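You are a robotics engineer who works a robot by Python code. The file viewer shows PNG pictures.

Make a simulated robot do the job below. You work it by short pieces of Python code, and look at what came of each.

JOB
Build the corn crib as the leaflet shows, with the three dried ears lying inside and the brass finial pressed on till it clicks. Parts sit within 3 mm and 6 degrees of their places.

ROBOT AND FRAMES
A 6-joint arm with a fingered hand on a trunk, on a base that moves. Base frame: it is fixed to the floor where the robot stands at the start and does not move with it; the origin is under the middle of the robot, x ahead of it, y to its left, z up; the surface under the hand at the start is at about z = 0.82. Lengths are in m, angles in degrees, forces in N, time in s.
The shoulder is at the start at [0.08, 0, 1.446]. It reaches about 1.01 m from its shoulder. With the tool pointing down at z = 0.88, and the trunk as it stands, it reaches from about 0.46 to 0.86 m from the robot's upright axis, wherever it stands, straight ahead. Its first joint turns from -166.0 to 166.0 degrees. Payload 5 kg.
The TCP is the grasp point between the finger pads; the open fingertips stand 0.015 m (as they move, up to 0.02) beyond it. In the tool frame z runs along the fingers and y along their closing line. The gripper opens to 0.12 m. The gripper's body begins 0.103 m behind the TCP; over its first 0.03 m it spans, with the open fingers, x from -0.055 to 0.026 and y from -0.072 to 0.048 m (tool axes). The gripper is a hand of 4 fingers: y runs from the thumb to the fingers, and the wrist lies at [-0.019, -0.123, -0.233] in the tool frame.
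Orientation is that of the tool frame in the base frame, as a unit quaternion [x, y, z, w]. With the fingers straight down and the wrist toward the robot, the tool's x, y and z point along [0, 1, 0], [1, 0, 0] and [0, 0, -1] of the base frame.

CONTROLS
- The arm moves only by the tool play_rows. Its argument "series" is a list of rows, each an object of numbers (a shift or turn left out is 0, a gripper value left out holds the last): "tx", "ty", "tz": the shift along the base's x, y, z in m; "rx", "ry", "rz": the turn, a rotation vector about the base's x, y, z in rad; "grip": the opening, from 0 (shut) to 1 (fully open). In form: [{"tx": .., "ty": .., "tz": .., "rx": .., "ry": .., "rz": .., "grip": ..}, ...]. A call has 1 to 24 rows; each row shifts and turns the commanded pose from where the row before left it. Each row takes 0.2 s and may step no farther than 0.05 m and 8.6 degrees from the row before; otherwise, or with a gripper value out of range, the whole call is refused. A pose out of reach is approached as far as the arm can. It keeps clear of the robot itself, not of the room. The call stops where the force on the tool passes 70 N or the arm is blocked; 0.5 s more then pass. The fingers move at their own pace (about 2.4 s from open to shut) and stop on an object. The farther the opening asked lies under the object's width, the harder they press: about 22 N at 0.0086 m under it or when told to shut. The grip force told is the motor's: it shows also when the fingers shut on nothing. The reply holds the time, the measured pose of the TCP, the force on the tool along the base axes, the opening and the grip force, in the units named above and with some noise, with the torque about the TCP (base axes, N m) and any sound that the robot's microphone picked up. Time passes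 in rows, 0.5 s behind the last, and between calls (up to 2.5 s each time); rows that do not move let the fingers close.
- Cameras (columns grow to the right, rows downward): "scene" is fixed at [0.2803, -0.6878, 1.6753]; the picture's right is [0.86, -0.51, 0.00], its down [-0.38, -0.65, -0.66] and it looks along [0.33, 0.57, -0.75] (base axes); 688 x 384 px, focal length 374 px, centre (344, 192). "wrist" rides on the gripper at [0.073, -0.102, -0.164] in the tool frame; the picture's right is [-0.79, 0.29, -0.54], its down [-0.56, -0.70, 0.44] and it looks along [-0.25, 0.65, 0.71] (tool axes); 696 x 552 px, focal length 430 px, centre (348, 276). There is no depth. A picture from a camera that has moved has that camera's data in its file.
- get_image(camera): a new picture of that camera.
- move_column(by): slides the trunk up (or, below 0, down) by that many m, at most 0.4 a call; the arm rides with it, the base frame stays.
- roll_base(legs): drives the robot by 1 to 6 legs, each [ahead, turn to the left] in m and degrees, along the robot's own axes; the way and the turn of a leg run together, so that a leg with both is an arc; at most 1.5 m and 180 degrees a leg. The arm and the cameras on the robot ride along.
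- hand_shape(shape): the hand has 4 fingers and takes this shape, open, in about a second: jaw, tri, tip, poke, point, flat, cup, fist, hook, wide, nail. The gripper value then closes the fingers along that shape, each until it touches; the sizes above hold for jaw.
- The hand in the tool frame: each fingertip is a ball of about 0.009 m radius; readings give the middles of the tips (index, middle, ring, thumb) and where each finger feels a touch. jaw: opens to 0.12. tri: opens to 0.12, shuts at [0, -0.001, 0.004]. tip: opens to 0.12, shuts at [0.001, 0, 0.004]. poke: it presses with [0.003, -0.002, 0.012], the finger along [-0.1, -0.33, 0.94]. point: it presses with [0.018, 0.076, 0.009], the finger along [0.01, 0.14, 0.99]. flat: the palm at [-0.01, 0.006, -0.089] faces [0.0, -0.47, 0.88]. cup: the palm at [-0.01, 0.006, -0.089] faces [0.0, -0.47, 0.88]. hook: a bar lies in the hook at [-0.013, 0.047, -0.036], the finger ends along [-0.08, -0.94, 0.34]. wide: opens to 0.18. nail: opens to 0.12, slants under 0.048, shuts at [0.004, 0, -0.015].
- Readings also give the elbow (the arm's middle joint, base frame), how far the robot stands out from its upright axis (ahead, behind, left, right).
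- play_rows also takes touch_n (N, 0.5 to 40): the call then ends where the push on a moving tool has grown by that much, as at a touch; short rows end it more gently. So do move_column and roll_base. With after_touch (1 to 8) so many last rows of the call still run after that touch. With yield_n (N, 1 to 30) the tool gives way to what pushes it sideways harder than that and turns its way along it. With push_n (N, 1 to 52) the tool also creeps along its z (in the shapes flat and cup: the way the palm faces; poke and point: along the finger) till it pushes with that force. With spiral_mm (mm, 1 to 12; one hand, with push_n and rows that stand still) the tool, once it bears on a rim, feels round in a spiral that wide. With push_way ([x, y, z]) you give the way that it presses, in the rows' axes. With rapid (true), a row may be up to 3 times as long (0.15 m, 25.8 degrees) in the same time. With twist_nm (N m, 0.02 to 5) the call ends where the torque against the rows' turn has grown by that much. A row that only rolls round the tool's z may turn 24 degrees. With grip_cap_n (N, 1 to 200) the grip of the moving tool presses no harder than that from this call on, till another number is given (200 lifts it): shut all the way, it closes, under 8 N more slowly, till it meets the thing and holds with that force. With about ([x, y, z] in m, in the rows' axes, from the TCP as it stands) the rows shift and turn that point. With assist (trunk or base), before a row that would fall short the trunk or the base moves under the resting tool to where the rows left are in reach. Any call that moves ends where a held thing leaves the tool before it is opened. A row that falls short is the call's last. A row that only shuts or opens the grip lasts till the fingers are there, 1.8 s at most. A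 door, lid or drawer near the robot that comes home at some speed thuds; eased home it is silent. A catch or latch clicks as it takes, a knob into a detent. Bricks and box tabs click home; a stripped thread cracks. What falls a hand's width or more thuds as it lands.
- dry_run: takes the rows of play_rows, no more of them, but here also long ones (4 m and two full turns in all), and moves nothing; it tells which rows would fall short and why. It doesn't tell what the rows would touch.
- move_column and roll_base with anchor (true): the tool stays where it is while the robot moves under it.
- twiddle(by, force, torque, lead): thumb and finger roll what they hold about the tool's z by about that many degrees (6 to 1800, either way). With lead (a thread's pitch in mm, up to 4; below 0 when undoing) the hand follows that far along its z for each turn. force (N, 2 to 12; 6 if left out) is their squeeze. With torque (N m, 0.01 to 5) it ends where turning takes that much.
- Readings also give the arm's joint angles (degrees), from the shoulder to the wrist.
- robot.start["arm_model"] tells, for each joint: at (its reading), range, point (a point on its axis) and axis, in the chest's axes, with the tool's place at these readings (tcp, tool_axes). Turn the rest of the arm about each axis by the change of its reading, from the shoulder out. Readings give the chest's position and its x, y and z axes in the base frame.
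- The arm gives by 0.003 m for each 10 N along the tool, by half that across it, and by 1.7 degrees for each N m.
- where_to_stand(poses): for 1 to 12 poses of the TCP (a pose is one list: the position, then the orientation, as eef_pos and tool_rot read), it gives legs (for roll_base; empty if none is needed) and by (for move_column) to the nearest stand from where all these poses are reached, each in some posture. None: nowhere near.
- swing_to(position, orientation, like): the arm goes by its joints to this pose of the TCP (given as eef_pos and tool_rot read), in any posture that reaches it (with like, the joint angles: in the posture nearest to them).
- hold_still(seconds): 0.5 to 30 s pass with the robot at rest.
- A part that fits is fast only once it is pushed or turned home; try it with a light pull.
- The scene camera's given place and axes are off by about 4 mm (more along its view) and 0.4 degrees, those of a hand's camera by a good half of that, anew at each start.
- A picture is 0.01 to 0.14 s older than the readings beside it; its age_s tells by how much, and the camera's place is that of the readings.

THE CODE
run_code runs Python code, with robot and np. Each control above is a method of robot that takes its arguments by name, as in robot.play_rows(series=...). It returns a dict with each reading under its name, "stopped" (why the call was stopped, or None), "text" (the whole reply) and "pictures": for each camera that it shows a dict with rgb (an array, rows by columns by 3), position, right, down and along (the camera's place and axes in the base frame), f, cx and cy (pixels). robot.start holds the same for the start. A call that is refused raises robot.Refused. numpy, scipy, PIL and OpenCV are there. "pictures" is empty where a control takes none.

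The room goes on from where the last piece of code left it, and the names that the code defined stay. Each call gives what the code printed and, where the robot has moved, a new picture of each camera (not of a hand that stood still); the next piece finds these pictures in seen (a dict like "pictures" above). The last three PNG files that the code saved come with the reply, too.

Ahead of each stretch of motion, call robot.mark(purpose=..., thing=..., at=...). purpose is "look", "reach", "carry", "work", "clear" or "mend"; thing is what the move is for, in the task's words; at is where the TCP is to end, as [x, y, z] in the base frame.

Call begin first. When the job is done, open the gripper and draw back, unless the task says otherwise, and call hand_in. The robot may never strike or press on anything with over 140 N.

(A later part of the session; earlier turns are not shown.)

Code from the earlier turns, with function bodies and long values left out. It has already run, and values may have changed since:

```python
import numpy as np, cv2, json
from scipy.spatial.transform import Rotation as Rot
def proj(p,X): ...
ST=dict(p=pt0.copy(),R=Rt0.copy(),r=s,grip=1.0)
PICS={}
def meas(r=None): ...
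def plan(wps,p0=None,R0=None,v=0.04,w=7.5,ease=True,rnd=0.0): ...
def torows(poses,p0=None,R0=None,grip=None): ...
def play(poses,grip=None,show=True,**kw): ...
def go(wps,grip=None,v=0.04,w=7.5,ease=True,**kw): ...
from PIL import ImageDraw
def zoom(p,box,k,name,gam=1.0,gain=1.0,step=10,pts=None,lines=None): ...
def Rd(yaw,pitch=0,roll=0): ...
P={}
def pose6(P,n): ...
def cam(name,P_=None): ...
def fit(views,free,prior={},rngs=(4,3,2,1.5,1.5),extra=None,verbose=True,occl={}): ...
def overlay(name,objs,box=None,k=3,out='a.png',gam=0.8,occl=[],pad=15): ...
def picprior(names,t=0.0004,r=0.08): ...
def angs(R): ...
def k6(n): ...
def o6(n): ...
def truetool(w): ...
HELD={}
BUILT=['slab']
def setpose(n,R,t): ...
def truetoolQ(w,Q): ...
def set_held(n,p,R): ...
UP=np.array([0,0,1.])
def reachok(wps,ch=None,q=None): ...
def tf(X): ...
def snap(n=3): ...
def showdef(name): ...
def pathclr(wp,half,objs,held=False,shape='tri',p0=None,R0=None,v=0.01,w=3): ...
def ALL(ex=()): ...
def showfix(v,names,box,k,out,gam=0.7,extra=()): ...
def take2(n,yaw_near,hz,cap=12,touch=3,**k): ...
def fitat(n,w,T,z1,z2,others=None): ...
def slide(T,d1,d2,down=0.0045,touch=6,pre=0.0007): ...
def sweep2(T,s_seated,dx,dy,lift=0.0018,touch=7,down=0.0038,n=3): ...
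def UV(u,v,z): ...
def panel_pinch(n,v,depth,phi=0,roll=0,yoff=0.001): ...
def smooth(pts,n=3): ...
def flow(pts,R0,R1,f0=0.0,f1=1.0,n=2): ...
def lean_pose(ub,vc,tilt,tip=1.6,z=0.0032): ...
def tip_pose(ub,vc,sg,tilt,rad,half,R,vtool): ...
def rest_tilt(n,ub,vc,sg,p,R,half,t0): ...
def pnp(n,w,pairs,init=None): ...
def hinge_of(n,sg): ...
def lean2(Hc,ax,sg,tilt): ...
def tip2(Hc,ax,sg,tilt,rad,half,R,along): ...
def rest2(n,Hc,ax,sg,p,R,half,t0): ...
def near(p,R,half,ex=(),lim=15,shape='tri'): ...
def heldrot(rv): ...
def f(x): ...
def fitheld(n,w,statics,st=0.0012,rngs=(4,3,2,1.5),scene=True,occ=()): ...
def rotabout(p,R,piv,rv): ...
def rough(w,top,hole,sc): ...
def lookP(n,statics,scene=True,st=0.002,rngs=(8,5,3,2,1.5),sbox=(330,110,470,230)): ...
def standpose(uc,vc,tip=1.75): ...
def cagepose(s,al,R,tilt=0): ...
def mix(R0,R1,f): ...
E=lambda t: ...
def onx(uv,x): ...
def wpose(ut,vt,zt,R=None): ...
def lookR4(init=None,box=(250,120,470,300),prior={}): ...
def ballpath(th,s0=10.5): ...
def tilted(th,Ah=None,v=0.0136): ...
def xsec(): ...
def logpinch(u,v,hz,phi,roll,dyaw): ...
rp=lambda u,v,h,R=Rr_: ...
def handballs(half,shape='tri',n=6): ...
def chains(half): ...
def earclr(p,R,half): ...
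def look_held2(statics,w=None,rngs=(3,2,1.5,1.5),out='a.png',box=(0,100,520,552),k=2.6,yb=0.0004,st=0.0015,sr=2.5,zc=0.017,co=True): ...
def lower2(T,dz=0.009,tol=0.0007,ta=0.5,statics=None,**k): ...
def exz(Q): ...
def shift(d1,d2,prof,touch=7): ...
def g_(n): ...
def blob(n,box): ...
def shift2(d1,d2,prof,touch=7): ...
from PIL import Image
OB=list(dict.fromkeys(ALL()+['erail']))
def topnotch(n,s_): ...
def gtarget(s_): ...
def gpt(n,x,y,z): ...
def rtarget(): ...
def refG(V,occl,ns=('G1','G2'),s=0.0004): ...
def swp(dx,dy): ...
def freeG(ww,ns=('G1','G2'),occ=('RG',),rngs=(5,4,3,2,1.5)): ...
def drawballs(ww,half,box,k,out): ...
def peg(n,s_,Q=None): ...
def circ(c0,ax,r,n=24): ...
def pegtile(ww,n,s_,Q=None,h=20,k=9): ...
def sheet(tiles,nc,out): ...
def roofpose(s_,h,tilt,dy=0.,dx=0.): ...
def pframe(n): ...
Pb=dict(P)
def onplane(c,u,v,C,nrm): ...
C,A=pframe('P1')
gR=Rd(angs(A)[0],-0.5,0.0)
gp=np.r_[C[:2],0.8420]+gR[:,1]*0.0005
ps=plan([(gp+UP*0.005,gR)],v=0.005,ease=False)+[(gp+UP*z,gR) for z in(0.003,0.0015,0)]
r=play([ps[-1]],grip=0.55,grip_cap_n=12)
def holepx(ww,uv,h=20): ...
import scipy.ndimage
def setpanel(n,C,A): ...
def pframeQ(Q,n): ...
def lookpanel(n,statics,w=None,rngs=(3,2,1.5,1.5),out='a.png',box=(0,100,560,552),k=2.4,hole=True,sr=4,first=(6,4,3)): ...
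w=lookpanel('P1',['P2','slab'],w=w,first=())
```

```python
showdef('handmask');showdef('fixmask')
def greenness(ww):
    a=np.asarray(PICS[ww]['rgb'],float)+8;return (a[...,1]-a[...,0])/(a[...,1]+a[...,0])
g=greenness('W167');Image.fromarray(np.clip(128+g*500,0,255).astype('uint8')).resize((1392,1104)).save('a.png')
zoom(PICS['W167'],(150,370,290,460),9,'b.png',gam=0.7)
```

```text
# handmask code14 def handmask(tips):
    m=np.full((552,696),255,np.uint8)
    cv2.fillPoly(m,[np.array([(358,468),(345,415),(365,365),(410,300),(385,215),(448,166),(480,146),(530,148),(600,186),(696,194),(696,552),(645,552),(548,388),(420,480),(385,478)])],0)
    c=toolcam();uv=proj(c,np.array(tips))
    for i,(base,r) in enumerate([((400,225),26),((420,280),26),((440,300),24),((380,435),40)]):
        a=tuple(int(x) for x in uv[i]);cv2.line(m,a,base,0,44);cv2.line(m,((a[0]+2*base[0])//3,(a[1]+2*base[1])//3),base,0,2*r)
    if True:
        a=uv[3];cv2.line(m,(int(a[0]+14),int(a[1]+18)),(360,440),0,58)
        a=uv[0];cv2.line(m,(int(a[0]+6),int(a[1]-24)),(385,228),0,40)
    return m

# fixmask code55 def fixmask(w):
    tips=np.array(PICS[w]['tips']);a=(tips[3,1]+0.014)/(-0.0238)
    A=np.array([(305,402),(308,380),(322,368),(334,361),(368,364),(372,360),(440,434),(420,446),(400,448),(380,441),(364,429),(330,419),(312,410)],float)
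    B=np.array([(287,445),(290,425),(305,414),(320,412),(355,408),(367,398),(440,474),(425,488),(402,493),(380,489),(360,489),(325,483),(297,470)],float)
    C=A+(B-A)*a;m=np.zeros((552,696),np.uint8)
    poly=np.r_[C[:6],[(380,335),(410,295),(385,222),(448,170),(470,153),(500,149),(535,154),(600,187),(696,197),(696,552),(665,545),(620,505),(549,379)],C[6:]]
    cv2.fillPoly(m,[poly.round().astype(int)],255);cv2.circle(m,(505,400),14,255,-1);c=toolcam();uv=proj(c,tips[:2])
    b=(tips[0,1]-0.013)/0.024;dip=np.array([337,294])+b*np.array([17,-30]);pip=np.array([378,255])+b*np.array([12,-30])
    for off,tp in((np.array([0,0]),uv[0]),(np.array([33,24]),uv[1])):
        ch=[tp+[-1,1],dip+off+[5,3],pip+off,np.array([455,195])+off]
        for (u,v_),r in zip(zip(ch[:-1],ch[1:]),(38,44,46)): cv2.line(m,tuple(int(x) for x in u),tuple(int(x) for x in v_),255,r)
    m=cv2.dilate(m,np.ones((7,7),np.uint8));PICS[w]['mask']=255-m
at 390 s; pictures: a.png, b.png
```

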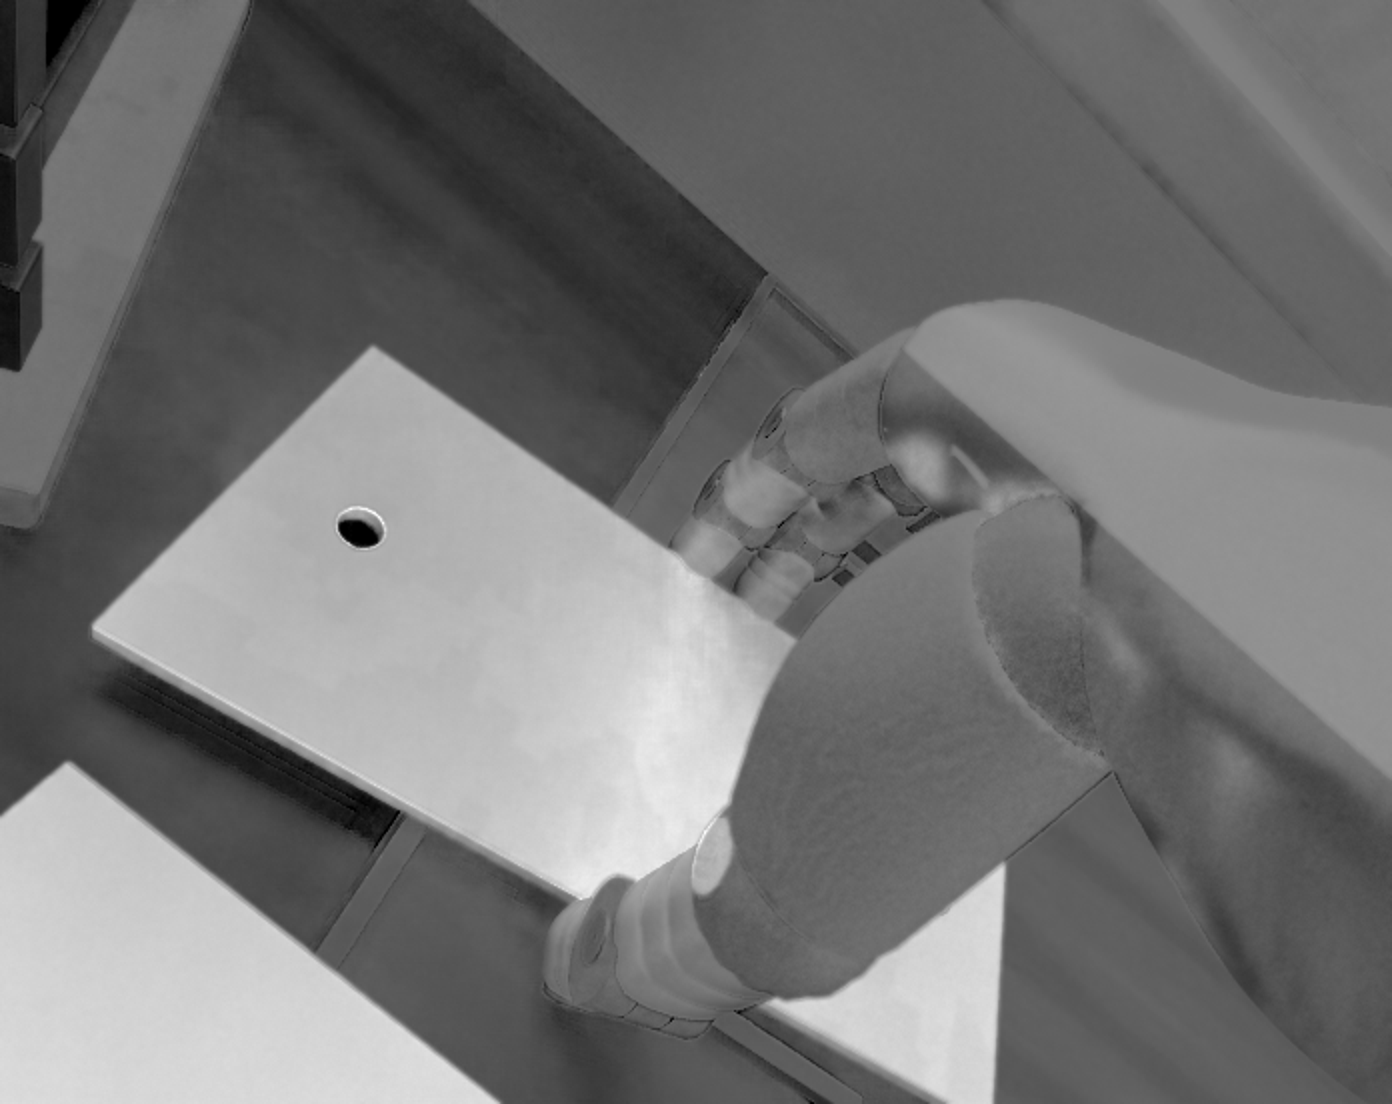

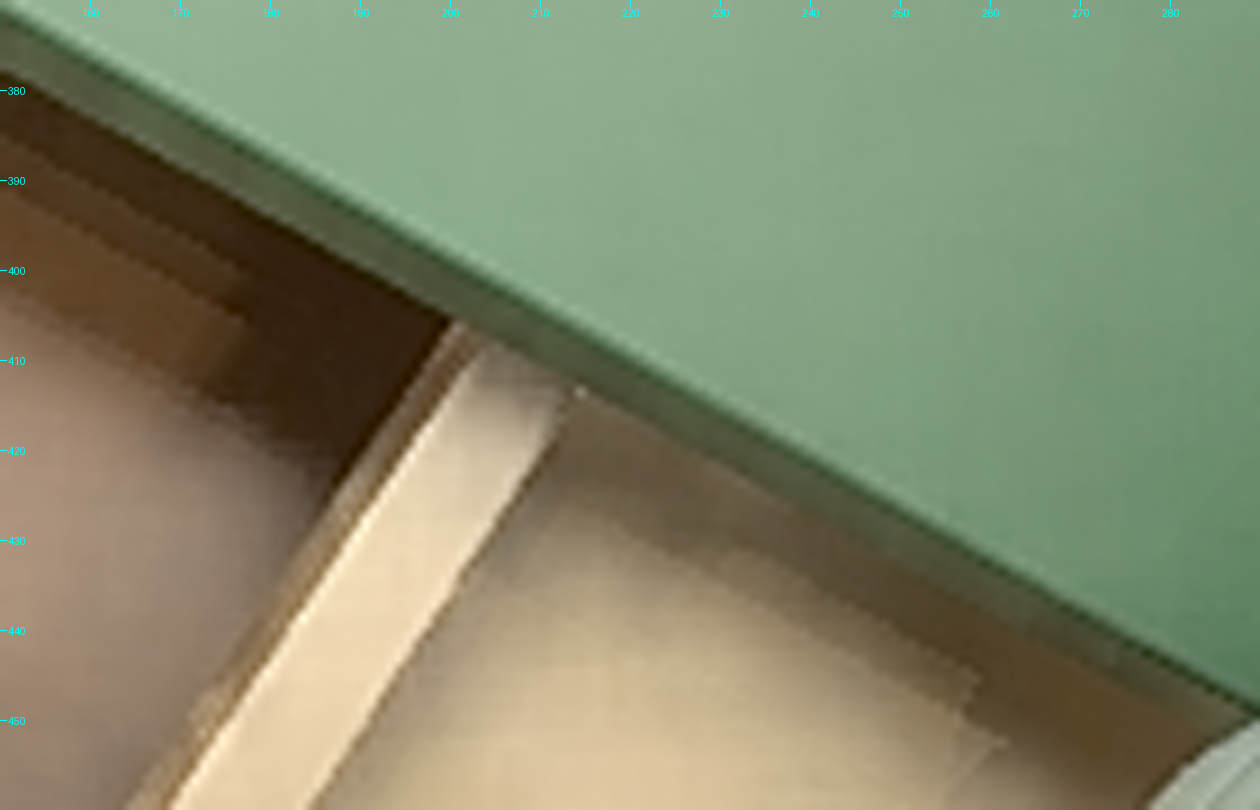

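```python
from scipy.optimize import least_squares
mc=scipy.ndimage.map_coordinates
def topedges(ww,C,A,rg,excl=None):
    c=cam(ww);a=np.asarray(PICS[ww]['rgb'],float);m=PICS[ww].get('mask');L,H,t=P['pL']/2,P['pH']/2,P['pT']/2;out=[]
    S_=[(0,s_,x) for s_ in(1,-1) for x in np.linspace(-0.97,0.97,70)]+[(1,s_,x) for s_ in(1,-1) for x in np.linspace(-0.93,0.93,32)]
    for e,s_,x in S_:
        l=np.array([x,s_,-1.]) if e==0 else np.array([s_,x,-1.]);X=C+A@(l*[L,H,t]);q=proj(c,X[None])[0]
        tg=proj(c,(X+A[:,e]*0.001)[None])[0]-q;nr=np.array([tg[1],-tg[0]])/np.linalg.norm(tg)
        if nr@(proj(c,(X+A[:,1-e]*s_*0.001)[None])[0]-q)<0: nr=-nr
        d=np.arange(-rg-4,rg+3,0.2);U=q+np.outer(d,nr)
        if U.min()<2 or U[:,0].max()>a.shape[1]-2 or U[:,1].max()>a.shape[0]-2: continue
        if m is not None and (m[U[:,1].astype(int),U[:,0].astype(int)]==0).any(): continue
        tt=tg/np.linalg.norm(tg);y=np.mean([np.stack([mc(a[...,k],[U[:,1]-.5+j*tt[1],U[:,0]-.5+j*tt[0]],order=1) for k in range(3)],1) for j in(-1.5,-.5,.5,1.5)],0)
        c0=y[:8].mean(0)
        if (c0[1]-c0[0])/(c0[1]+c0[0]+16)<0.02 or np.abs(y[:8]-c0).max()>10: continue
        ds=np.linalg.norm(y-c0,axis=1);i=np.argmax(ds>20)
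        if ds[i]<=20 or i+12>len(d): continue
        c1=y[i+7:i+12].mean(0);v=c1-c0
        if np.linalg.norm(v)<20: continue
        f=(y-c0)@v/(v@v);j=np.argmax(f>0.5)
        if j<1: continue
        dd=d[j-1]+0.2*(0.5-f[j-1])/(f[j]-f[j-1])
        if abs(dd)<=rg: out.append((l,q+nr*dd,nr))
    return out
def fitpanel(ww,C,A,hole=True,prior=None,rgs=(6,3,2),dims=False,verbose=True):
    c=cam(ww);hl=np.array([0.085,0,-P['pT']/2]);hp=holepx(ww,proj(c,(C+A@hl)[None])[0]-0.5) if hole else None
    for rg in rgs:
        E=topedges(ww,C,A,rg);Lc=np.array([e[0] for e in E]);M=np.array([e[1] for e in E]);N=np.array([e[2] for e in E])
        def st(x): return C+x[:3]/1000,Rot.from_rotvec(np.radians(x[3:6])).as_matrix()@A
        def f(x):
            C2,A2=st(x);dm=np.array([P['pL']/2,P['pH']/2,P['pT']/2])+(np.r_[x[6:8],0]/2000 if dims else 0)
            r=list(((proj(c,C2+(Lc*dm)@A2.T)-M)*N).sum(1)/0.5)
            if hp is not None: r+=list((proj(c,(C2+A2@hl)[None])[0]-hp[0])/0.5)*4
            if prior: r+=list(prior(C2,A2))
            return np.array(r)
        s=least_squares(f,np.zeros(8 if dims else 6),loss='soft_l1');C,A=st(s.x)
    if verbose:
        r=f(s.x)[:len(E)]*0.5;sg=np.sqrt(np.diag(np.linalg.inv(s.jac.T@s.jac)))
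        print('n',[int(((Lc[:,k]==v)).sum()) for k,v in((1,1),(1,-1),(0,1),(0,-1))],'res',np.median(abs(r)).round(2),'hole',None if hp is None else (proj(c,(C+A@hl)[None])[0]-hp[0]).round(2),'sig',sg.round(2),'dims',s.x[6:].round(2))
    return C,A
for ww in('W167','W166'):
    p,R=truetool(ww);C0,A0=pframe('P1') if ww=='W167' else pframeQ({**P,**{k:Pb[k] for k in o6('P1')}},'P1')
    for dm in(False,True):
        C,A=fitpanel(ww,C0,A0,dims=dm);print(ww,tf(C).round(4),angs(A).round(2),((C-p)@R*1000).round(2))
```

```text
n [27, 39, 32, 20] res 0.09 hole [0.36 0.3 ] sig [0.11 0.1  0.14 0.14 0.17 0.06] dims []
W167 [0.6758 0.0928 0.8383] [ 1.18 -0.26 -0.9 ] [-0.17  0.22  6.64]
n [27, 38, 32, 19] res 0.09 hole [ 0. -0.] sig [0.36 0.1  0.47 0.2  0.24 0.07 0.37 0.41] dims [-0.93 -0.8 ]
W167 [0.675  0.0928 0.8394] [ 1.29 -0.24 -0.56] [-0.1  -0.58  5.53]
n [44, 36, 32, 8] res 0.08 hole [0.53 0.35] sig [0.09 0.09 0.16 0.17 0.17 0.08] dims []
W166 [0.6743 0.0928 0.8364] [ 1.28 -0.08 -0.86] [ 0.02  0.54 34.57]
n [44, 35, 32, 7] res 0.07 hole [-0.07  0.11] sig [0.29 0.1  0.45 0.17 0.51 0.09 0.36 0.5 ] dims [-0.89 -1.1 ]
W166 [0.6735 0.093  0.8376] [ 1.3  -0.64 -0.74] [ 0.21 -0.24 33.32]
at 390 s; pictures: none, as the robot has not moved
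```

```python
P['pL']=0.2198;P['pH']=0.0912;L2,H_=P['pL']/2,P['pH']
def lookpanel(n,statics,w=None,out='a.png',box=(0,100,560,552),k=2.4,hole=True,rgs=(7,4,2)):
    w=w or snap();p,R=truetool(w);setpanel(n,p+R@HELD['C'],R@HELD['A'])
    for it in range(2):
        if statics: fit({w:list(statics)},k6(w),picprior([w],0.001,0.15),rngs=(5,3,2) if it==0 else (2,1.5),occl={w:[n]},verbose=False)
        p,R=truetool(w);C,A=p+R@HELD['C'],R@HELD['A']
        C,A=fitpanel(w,C,A,hole=hole,rgs=rgs if it==0 else (2,),verbose=it==1);setpanel(n,C,A);HELD['C']=(C-p)@R;HELD['A']=R.T@A
    ST['p'],ST['R']=p,R;Ro,to=pose6(P,n);HELD.update(n=n,R=R.T@Ro,t=(to-p)@R)
    print(w,[round(P[k_]*(1000 if '.t' in k_ else 1),2) for k_ in k6(w)],'centre in hand',(HELD['C']*1000).round(2),'turn',np.degrees(Rot.from_matrix(HELD['A']).as_rotvec()).round(2))
    if out: overlay(w,list(statics)+[n],box=box,k=k,out=out)
    return w
def ptool(C,A): R=A@HELD['A'].T;return C-R@HELD['C'],R
def holes(n,s_):
    """offsets of both holes (mid thickness) from their pegs: along the ridge, across, and the underside's height over the seat"""
    C,A=pframe(n);C0,A0=roofpose(s_,0,0)
    for g,k in(('G1',1),('G2',-1)):
        b,t_=peg(g,s_);d=(C+A[:,0]*k*0.085-b)@A0*1000;print(' ',g,'along %.2f across %.2f height %.2f'%(d[0],d[1],-d[2]-P['pT']*500))
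    print('  tilt',np.degrees(Rot.from_matrix(A0.T@A).as_rotvec()).round(2))
w=lookpanel('P1',['P2'],w='W167',out=None)
tp,tR=ptool(*roofpose(-1,0.0085,9));hp_,hR=ptool(*roofpose(-1,0.021,9));nn=-roofpose(-1,0,0)[1][:,2];p0=ST['p'].copy()
wp=[(p0+UP*0.008,ST['R']),(p0+UP*0.02,ST['R'])]+flow([p0+UP*0.02,p0+[-0.01,0.0,0.07],np.r_[0.625,0.13,0.985],hp_+nn*0.035+[0.008,-0.03,0.0],hp_+nn*0.02,hp_],ST['R'],hR,0.12,0.8)
ok=reachok(wp+[(tp,tR)]);o=pathclr(wp,53,[n for n in OB if n!='P1'],held=True)
r=robot.dry_run(series=torows(plan(wp+[(tp,tR)],v=0.03,w=6))[:24]);print(r['text'][:200],len(plan(wp,v=0.022,w=4)))
```

```text
n [27, 39, 32, 20] res 0.08 hole [0.17 0.17] sig [0.1  0.09 0.13 0.13 0.16 0.06] dims []
W167 [-0.18, 0.46, -0.24, -0.07, 0.01, 0.06] centre in hand [-0.13 -0.19  6.07] turn [ 0.46 -0.99  0.17]
ik err 0.0 qmin [-35. -13.  92. -25. -66.   0.] qmax [ -5.   3. 119.   2. -22.  27.] end [-34.  -8. 102. -25. -22.  27.]
hand {'P2': (22.6, 0.0), 'RG': (15.6, 1.0), 'floor': (8.9, 0.0), 'table': (13.2, 0.0), 'rim': (16.5, 0.0), 'erail': (20.1, 0.0)}
held {'slab': (24.4, 0.0), 'B1': (12.2, 0.28), 'G1': (15.1, 1.0), 'G2': (5.1, 0.36), 'P2': (21.7, 0.0), 'RG': (24.0, 1.0), 'floor': (15.6, 0.0), 'table': (19.0, 0.0), 'rim': (10.8, 0.0), 'finial': (19.0, 0.06), 'erail': (11.6, 0.0)}
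every row is in reach
fingertips at the last pose, as now bent (base frame): [[0.663, 0.33, 0.991], [0.673, 0.31, 0.991], [0.596, 0.25, 1.014], [0.591, 0.285, 0.927]] 18
at 390 s; pictures: scene, wrist
```

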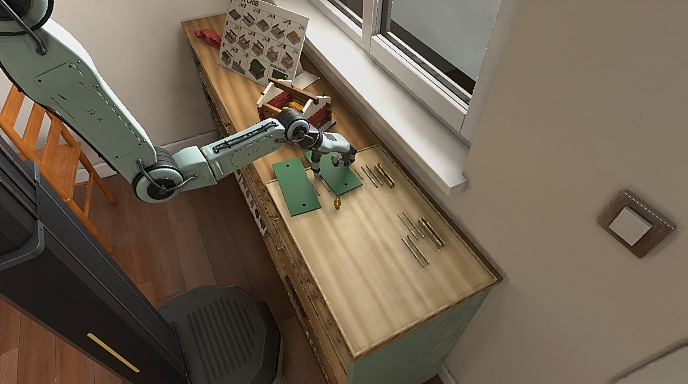

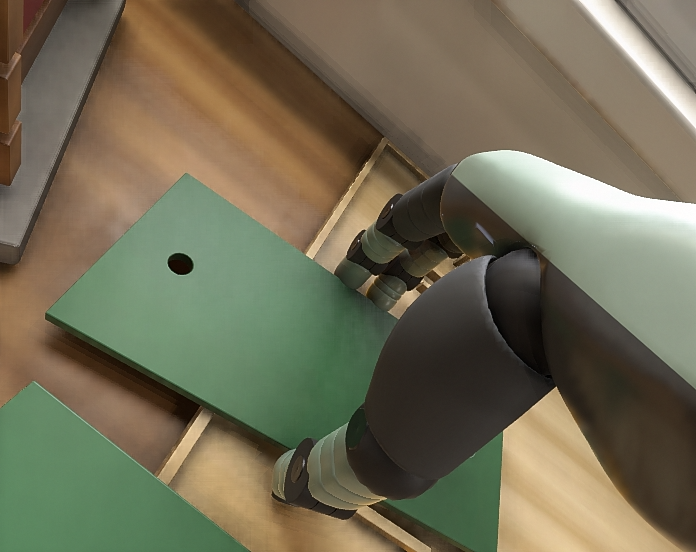

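```python
robot.mark(purpose='carry',thing='green roof panel',at=tp.tolist())
p0=ST['p'].copy();r=play([(p0+UP*z,ST['R']) for z in(0.004,0.012,0.02,0.027)])
w=lookpanel('P1',['P2'])
tp,tR=ptool(*roofpose(-1,0.0085,9));hp_,hR=ptool(*roofpose(-1,0.021,9));p0=ST['p'].copy()
wp=flow([p0,p0+[-0.012,0.0,0.09],np.r_[0.63,0.11,1.012],hp_+nn*0.035+[0.01,-0.035,0.005],hp_+nn*0.018,hp_],ST['R'],hR,0.12,0.8)
ok=reachok(wp+[(tp,tR)]);o=pathclr(wp,53,[n for n in OB if n!='P1'],held=True)
```

```text
t=390.8 p=[0.6783, 0.0567, 0.8702] F=[-0.2, 0.2, -0.2] T=[0.0, -0.01, 0.03] w=0.0884 gf=11.8 q=[-4.7, 3.2, 0.0, 95.0, -2.1, -60.6, 3.8] stop=None | touch: [[0.0121, 0.0457, 0.0047], [-0.0113, 0.0459, 0.0054], -, [-0.0001, -0.0456, 0.0041]] ; joints allow a turn about the tool's z of: [150.0, -150.0]
W168 [0.6789 0.0579 0.8704] [ 1.45 -0.74  0.32]
n [27, 39, 32, 20] res 0.08 hole [0.32 0.12] sig [0.1  0.09 0.14 0.14 0.17 0.06] dims []
W168 [-0.17, 0.27, -0.2, -0.05, 0.0, 0.04] centre in hand [-0.22 -0.11  6.3 ] turn [ 0.57 -1.75 -0.22]
ik err 0.0 qmin [-34. -13. 102. -24. -68.  -3.] qmax [ -4.   2. 122.   6. -21.  26.] end [-34.  -8. 102. -24. -21.  26.]
hand {'RG': (15.9, 1.0)}
held {'G1': (15.1, 1.0), 'G2': (15.1, 1.0), 'RG': (24.0, 1.0), 'finial': (18.9, 0.0)}
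at 391 s; pictures: scene, wrist, a.png
```

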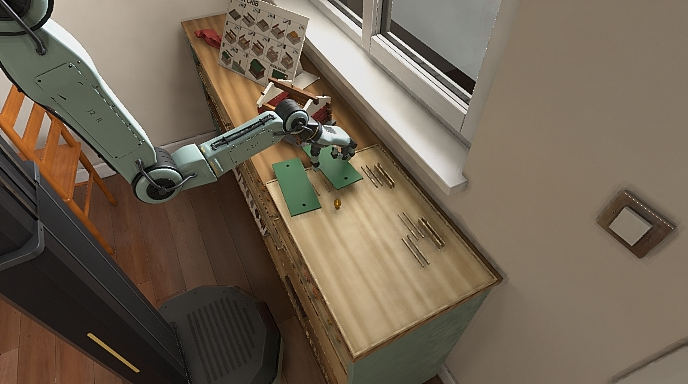

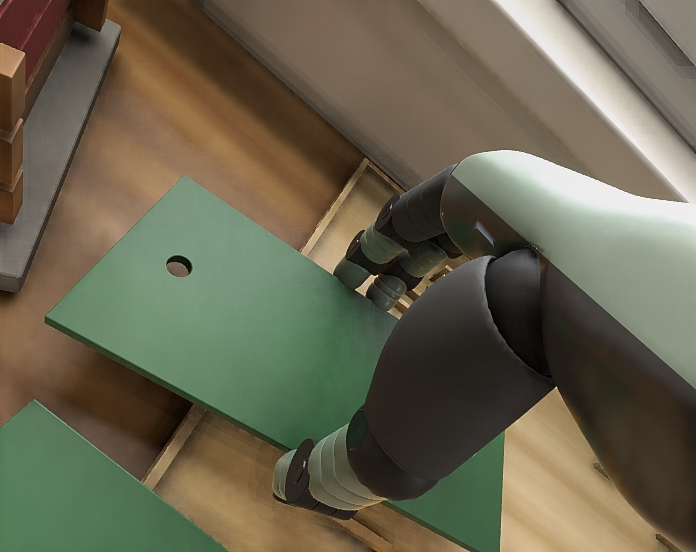

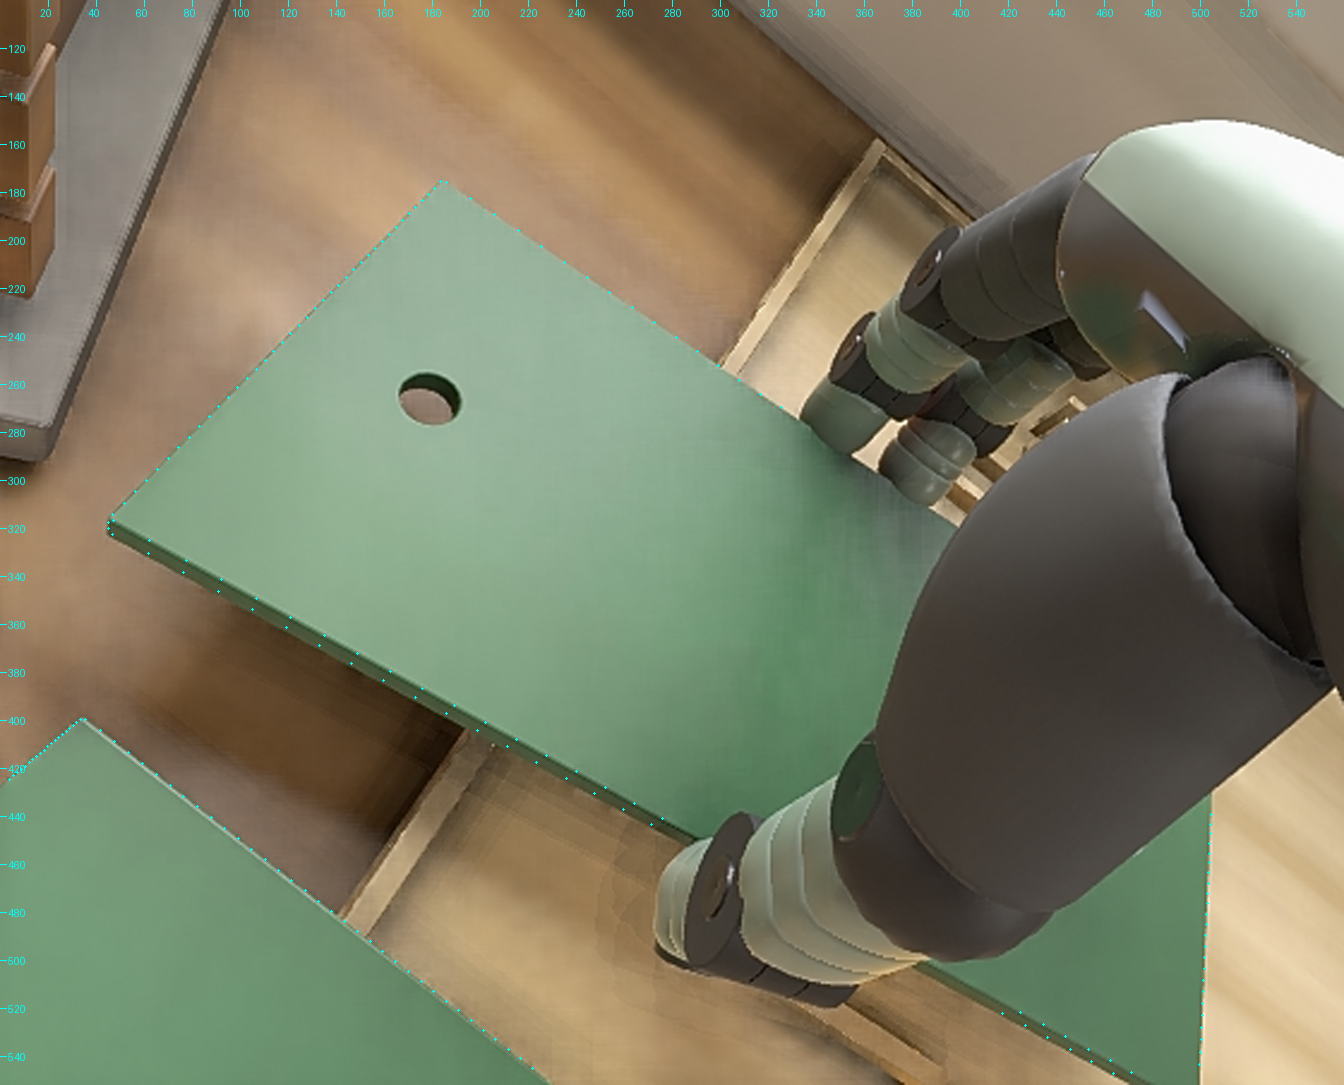

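```python
r=go(wp,v=0.022,w=4)
w=lookpanel('P1',BUILT,box=(0,60,600,552),k=2.3);holes('P1',-1)
```

```text
t=394.8 p=[0.6215, 0.2983, 0.9719] F=[0.4, 0.4, 0.2] T=[-0.01, -0.01, -0.01] w=0.0876 gf=12.2 q=[-34.4, -8.9, 0.0, 104.8, -23.4, -23.5, 25.7] stop=None | touch: [[0.0108, 0.0462, 0.0047], [-0.0108, 0.046, 0.0048], -, [0.0011, -0.0452, 0.0041]] ; joints allow a turn about the tool's z of: [0.0, 0.0]
W169 [0.6215 0.2994 0.9729] [ 23.34 -37.36   1.88]
n [20, 40, 32, 20] res 0.11 hole [-0.5  -0.47] sig [0.13 0.17 0.06 0.04 0.21 0.15] dims []
W169 [-0.44, -0.82, 0.02, 0.03, 0.02, 0.03] centre in hand [ 0.32 -0.05  6.42] turn [ 1.42 -1.76  0.29]
  G1 along 0.76 across 1.46 height 19.46
  G2 along 1.41 across -1.67 height 19.85
  tilt [-7.87 -0.2   1.04]
at 395 s; pictures: scene, wrist, a.png
```

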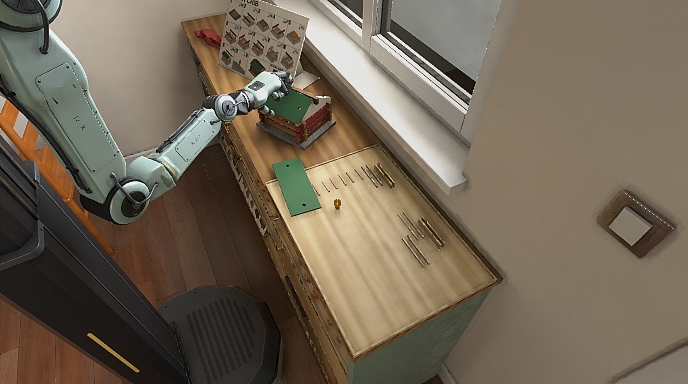

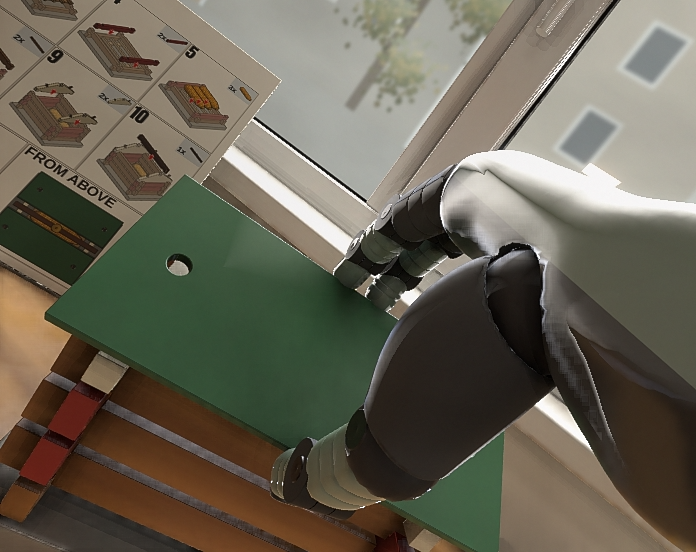

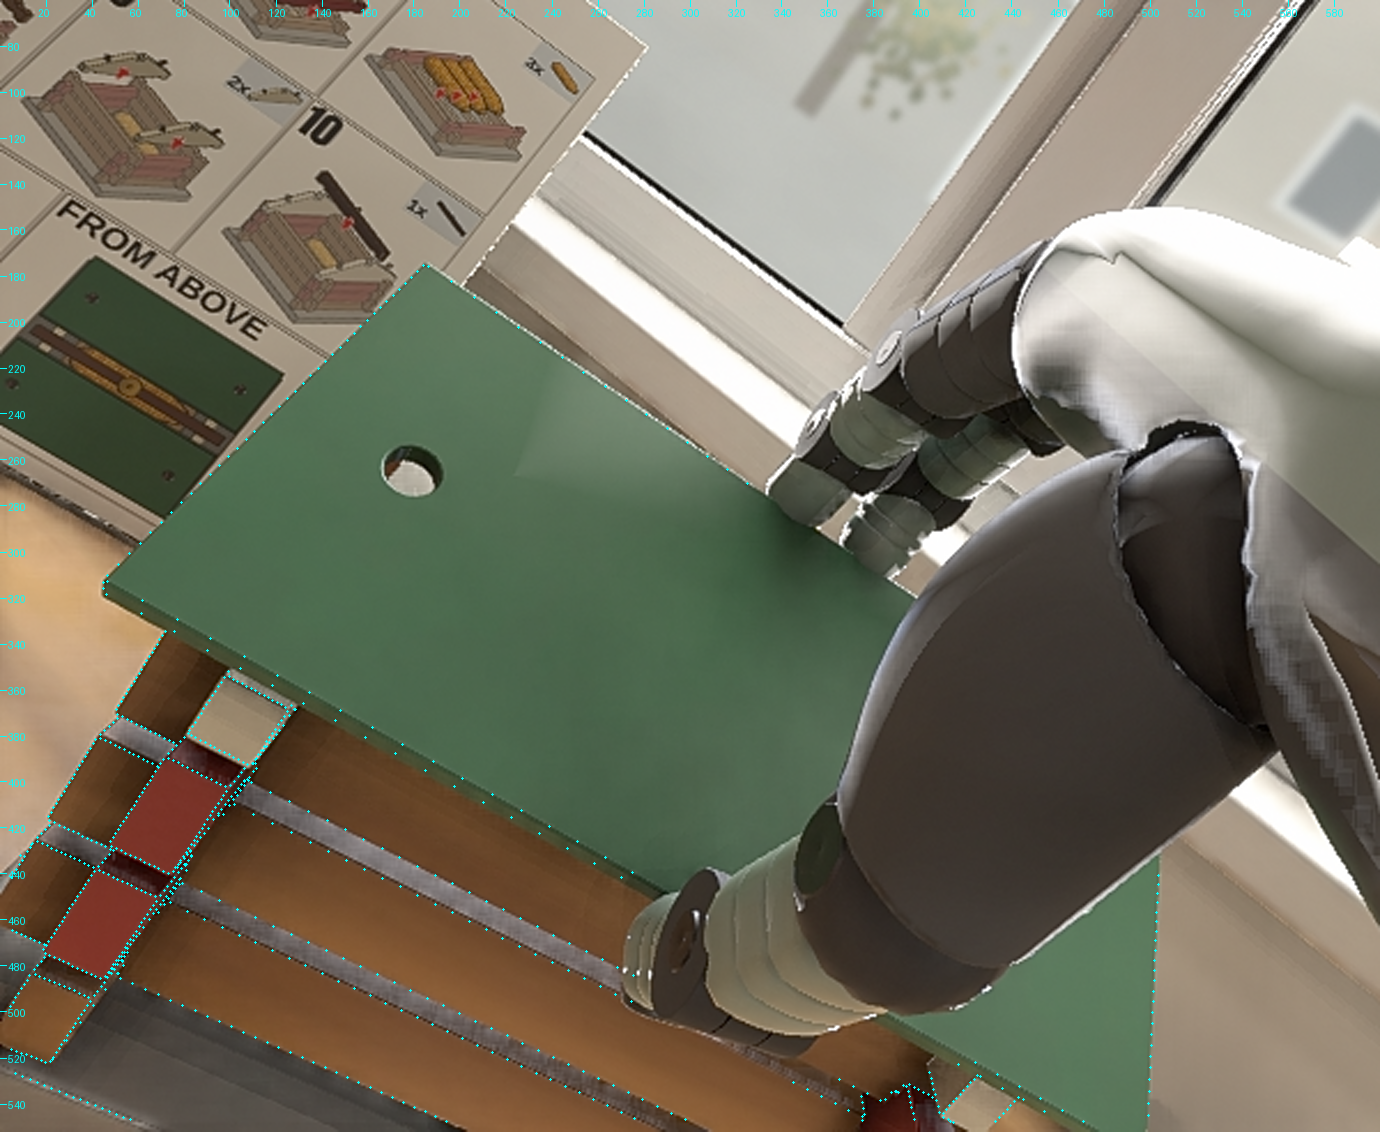

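```python
w=lookpanel('P1',BUILT,w=w,hole=False,out=None);holes('P1',-1)
def holeview(ww,n,s_,out,h=26,k=18,g='G1',kk=1):
    c=cam(ww);C,A=pframe(n);X=C+A@np.array([0.085*kk,0,-P['pT']/2]);m=proj(c,X[None])[0];box=(int(m[0])-h,int(m[1])-h,int(m[0])+h,int(m[1])+h)
    I=zoom(PICS[ww],box,k,None,gam=0.6,step=10);D=ImageDraw.Draw(I);b,t_=peg(g,s_)
    for pts,col in((circ(X,A[:,2],0.00535),(255,255,0)),(circ(X+A[:,2]*P['pT'],A[:,2],0.00535),(255,128,0)),(circ(t_,t_-b,0.0037),(0,255,255))):
        for u,v in proj(c,pts): a_,b_=(u-box[0])*k,(v-box[1])*k;D.ellipse([a_-2,b_-2,a_+2,b_+2],fill=col)
    if out: I.save(out)
    return I
holeview(w,'P1',-1,'a.png');overlay(w,BUILT+['P1'],box=(30,300,170,440),k=7,out='b.png');overlay(w,BUILT+['P1'],box=(350,480,520,552),k=7,out='c.png')
```

```text
n [21, 39, 32, 20] res 0.09 hole None sig [0.13 0.19 0.06 0.04 0.22 0.16] dims []
W169 [-0.44, -0.83, 0.02, 0.03, 0.02, 0.03] centre in hand [0.5  0.11 6.62] turn [ 1.17 -2.    0.37]
  G1 along 0.94 across 1.82 height 18.97
  G2 along 1.59 across -1.66 height 20.03
  tilt [-8.13 -0.44  1.15]
at 395 s; pictures: a.png, b.png, c.png
```

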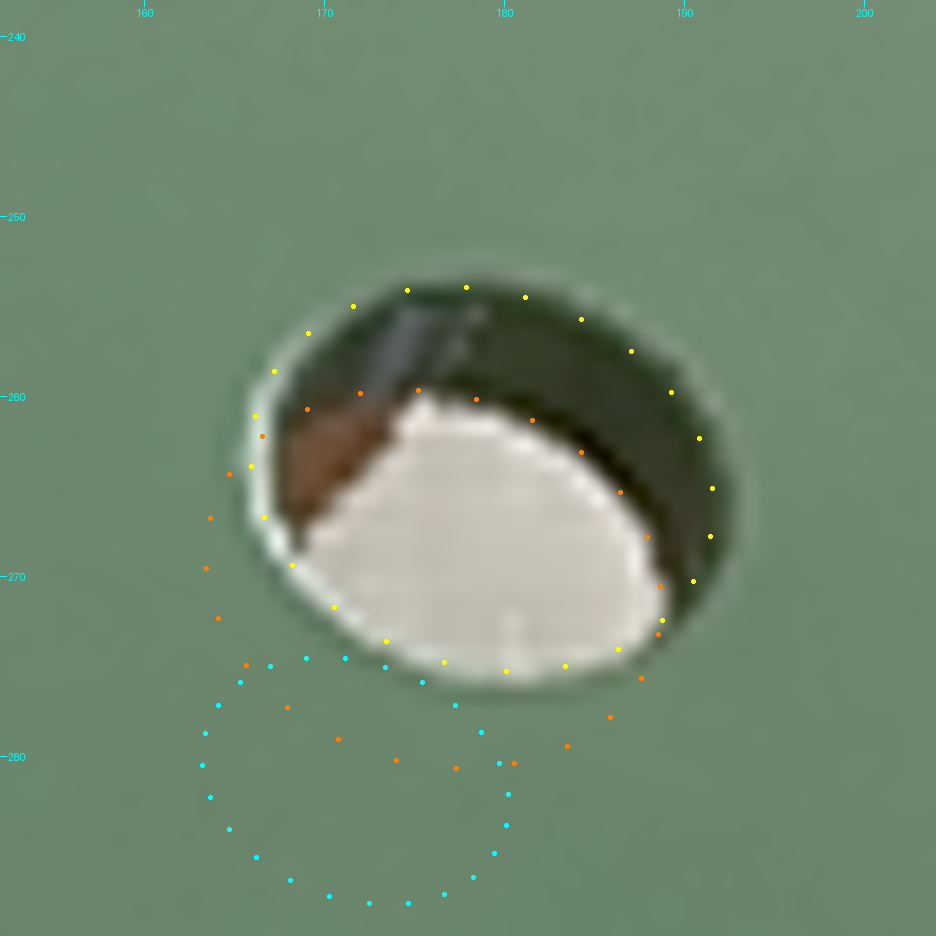

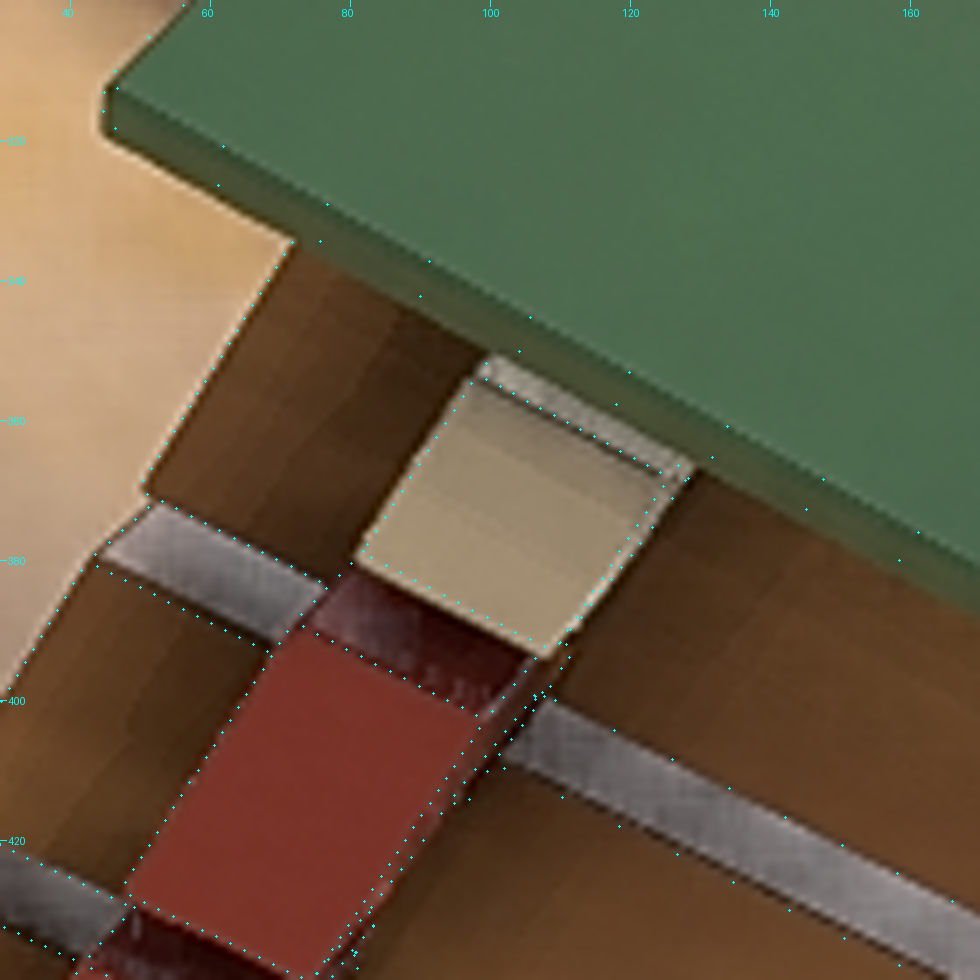

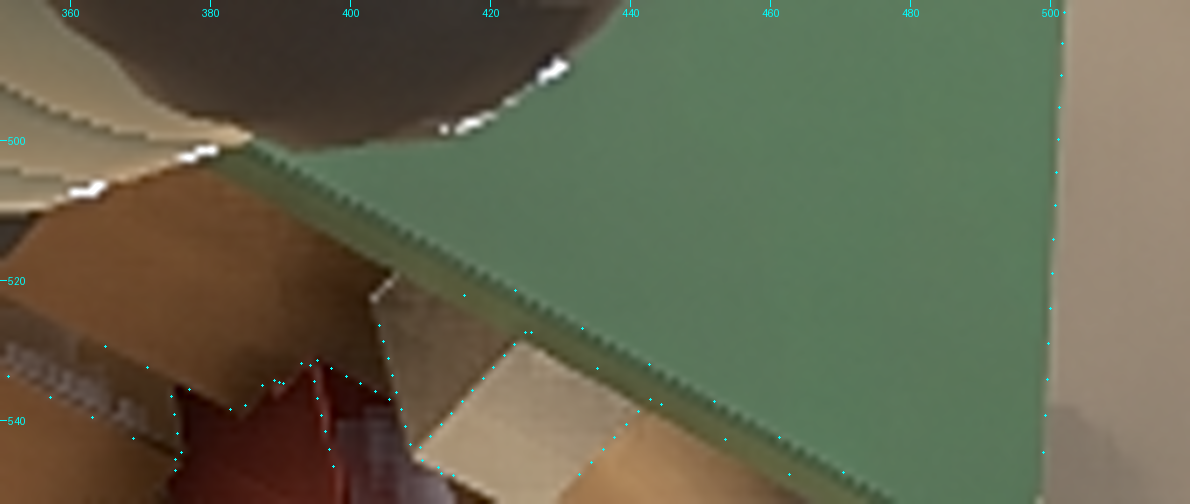

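```python
P['pT']=0.0058;t2=P['pT']/2;HELD['C']=HELD['C']+HELD['A'][:,2]*0.0004
w=lookpanel('P1',BUILT,w=w,hole=False,out=None);holes('P1',-1)
ps=[ptool(*roofpose(-1,h,7.5)) for h in(0.0175,0.0155,0.0138,0.0122,0.0106,0.009,0.0077)]
print(near(*ps[-1],53,ex=['P1'],lim=12))
r=play(ps,touch_n=2.5)
w=lookpanel('P1',BUILT,hole=False,box=(0,60,600,552),k=2.3);holes('P1',-1);holeview(w,'P1',-1,'b.png')
```

```text
n [21, 39, 32, 20] res 0.09 hole None sig [0.13 0.18 0.06 0.04 0.22 0.16] dims []
W169 [-0.45, -0.81, 0.01, 0.04, 0.02, 0.03] centre in hand [0.49 0.11 7.01] turn [ 1.17 -2.    0.37]
  G1 along 0.94 across 1.88 height 18.17
  G2 along 1.59 across -1.61 height 19.23
  tilt [-8.13 -0.44  1.15]
{'RG': 5.5}
t=396.6 p=[0.6282, 0.2996, 0.9639] F=[0.5, 0.5, -1.4] T=[0.03, 0.03, 0.01] w=0.0871 gf=11.6 q=[-33.0, -8.1, 0.0, 102.9, -17.6, -22.0, 19.4] stop=None | touch: [[0.0126, 0.0458, 0.0053], [-0.0116, 0.0464, 0.0048], -, [0.0004, -0.0464, 0.0034]] ; joints allow a turn about the tool's z of: [0.0, 0.0]
W170 [0.6278 0.3006 0.9648] [ 24.98 -36.92   1.52]
n [27, 39, 32, 20] res 0.1 hole None sig [0.13 0.19 0.07 0.04 0.22 0.16] dims []
W170 [-0.97, -0.09, -0.41, -0.08, 0.11, 0.01] centre in hand [ 0.33 -0.25  6.95] turn [ 1.37 -1.98  0.29]
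  G1 along -0.95 across -0.01 height 8.16
  G2 along -0.34 across 0.59 height 8.25
  tilt [-7.45 -0.02 -0.2 ]
at 397 s; pictures: scene, wrist, a.png, b.png
```

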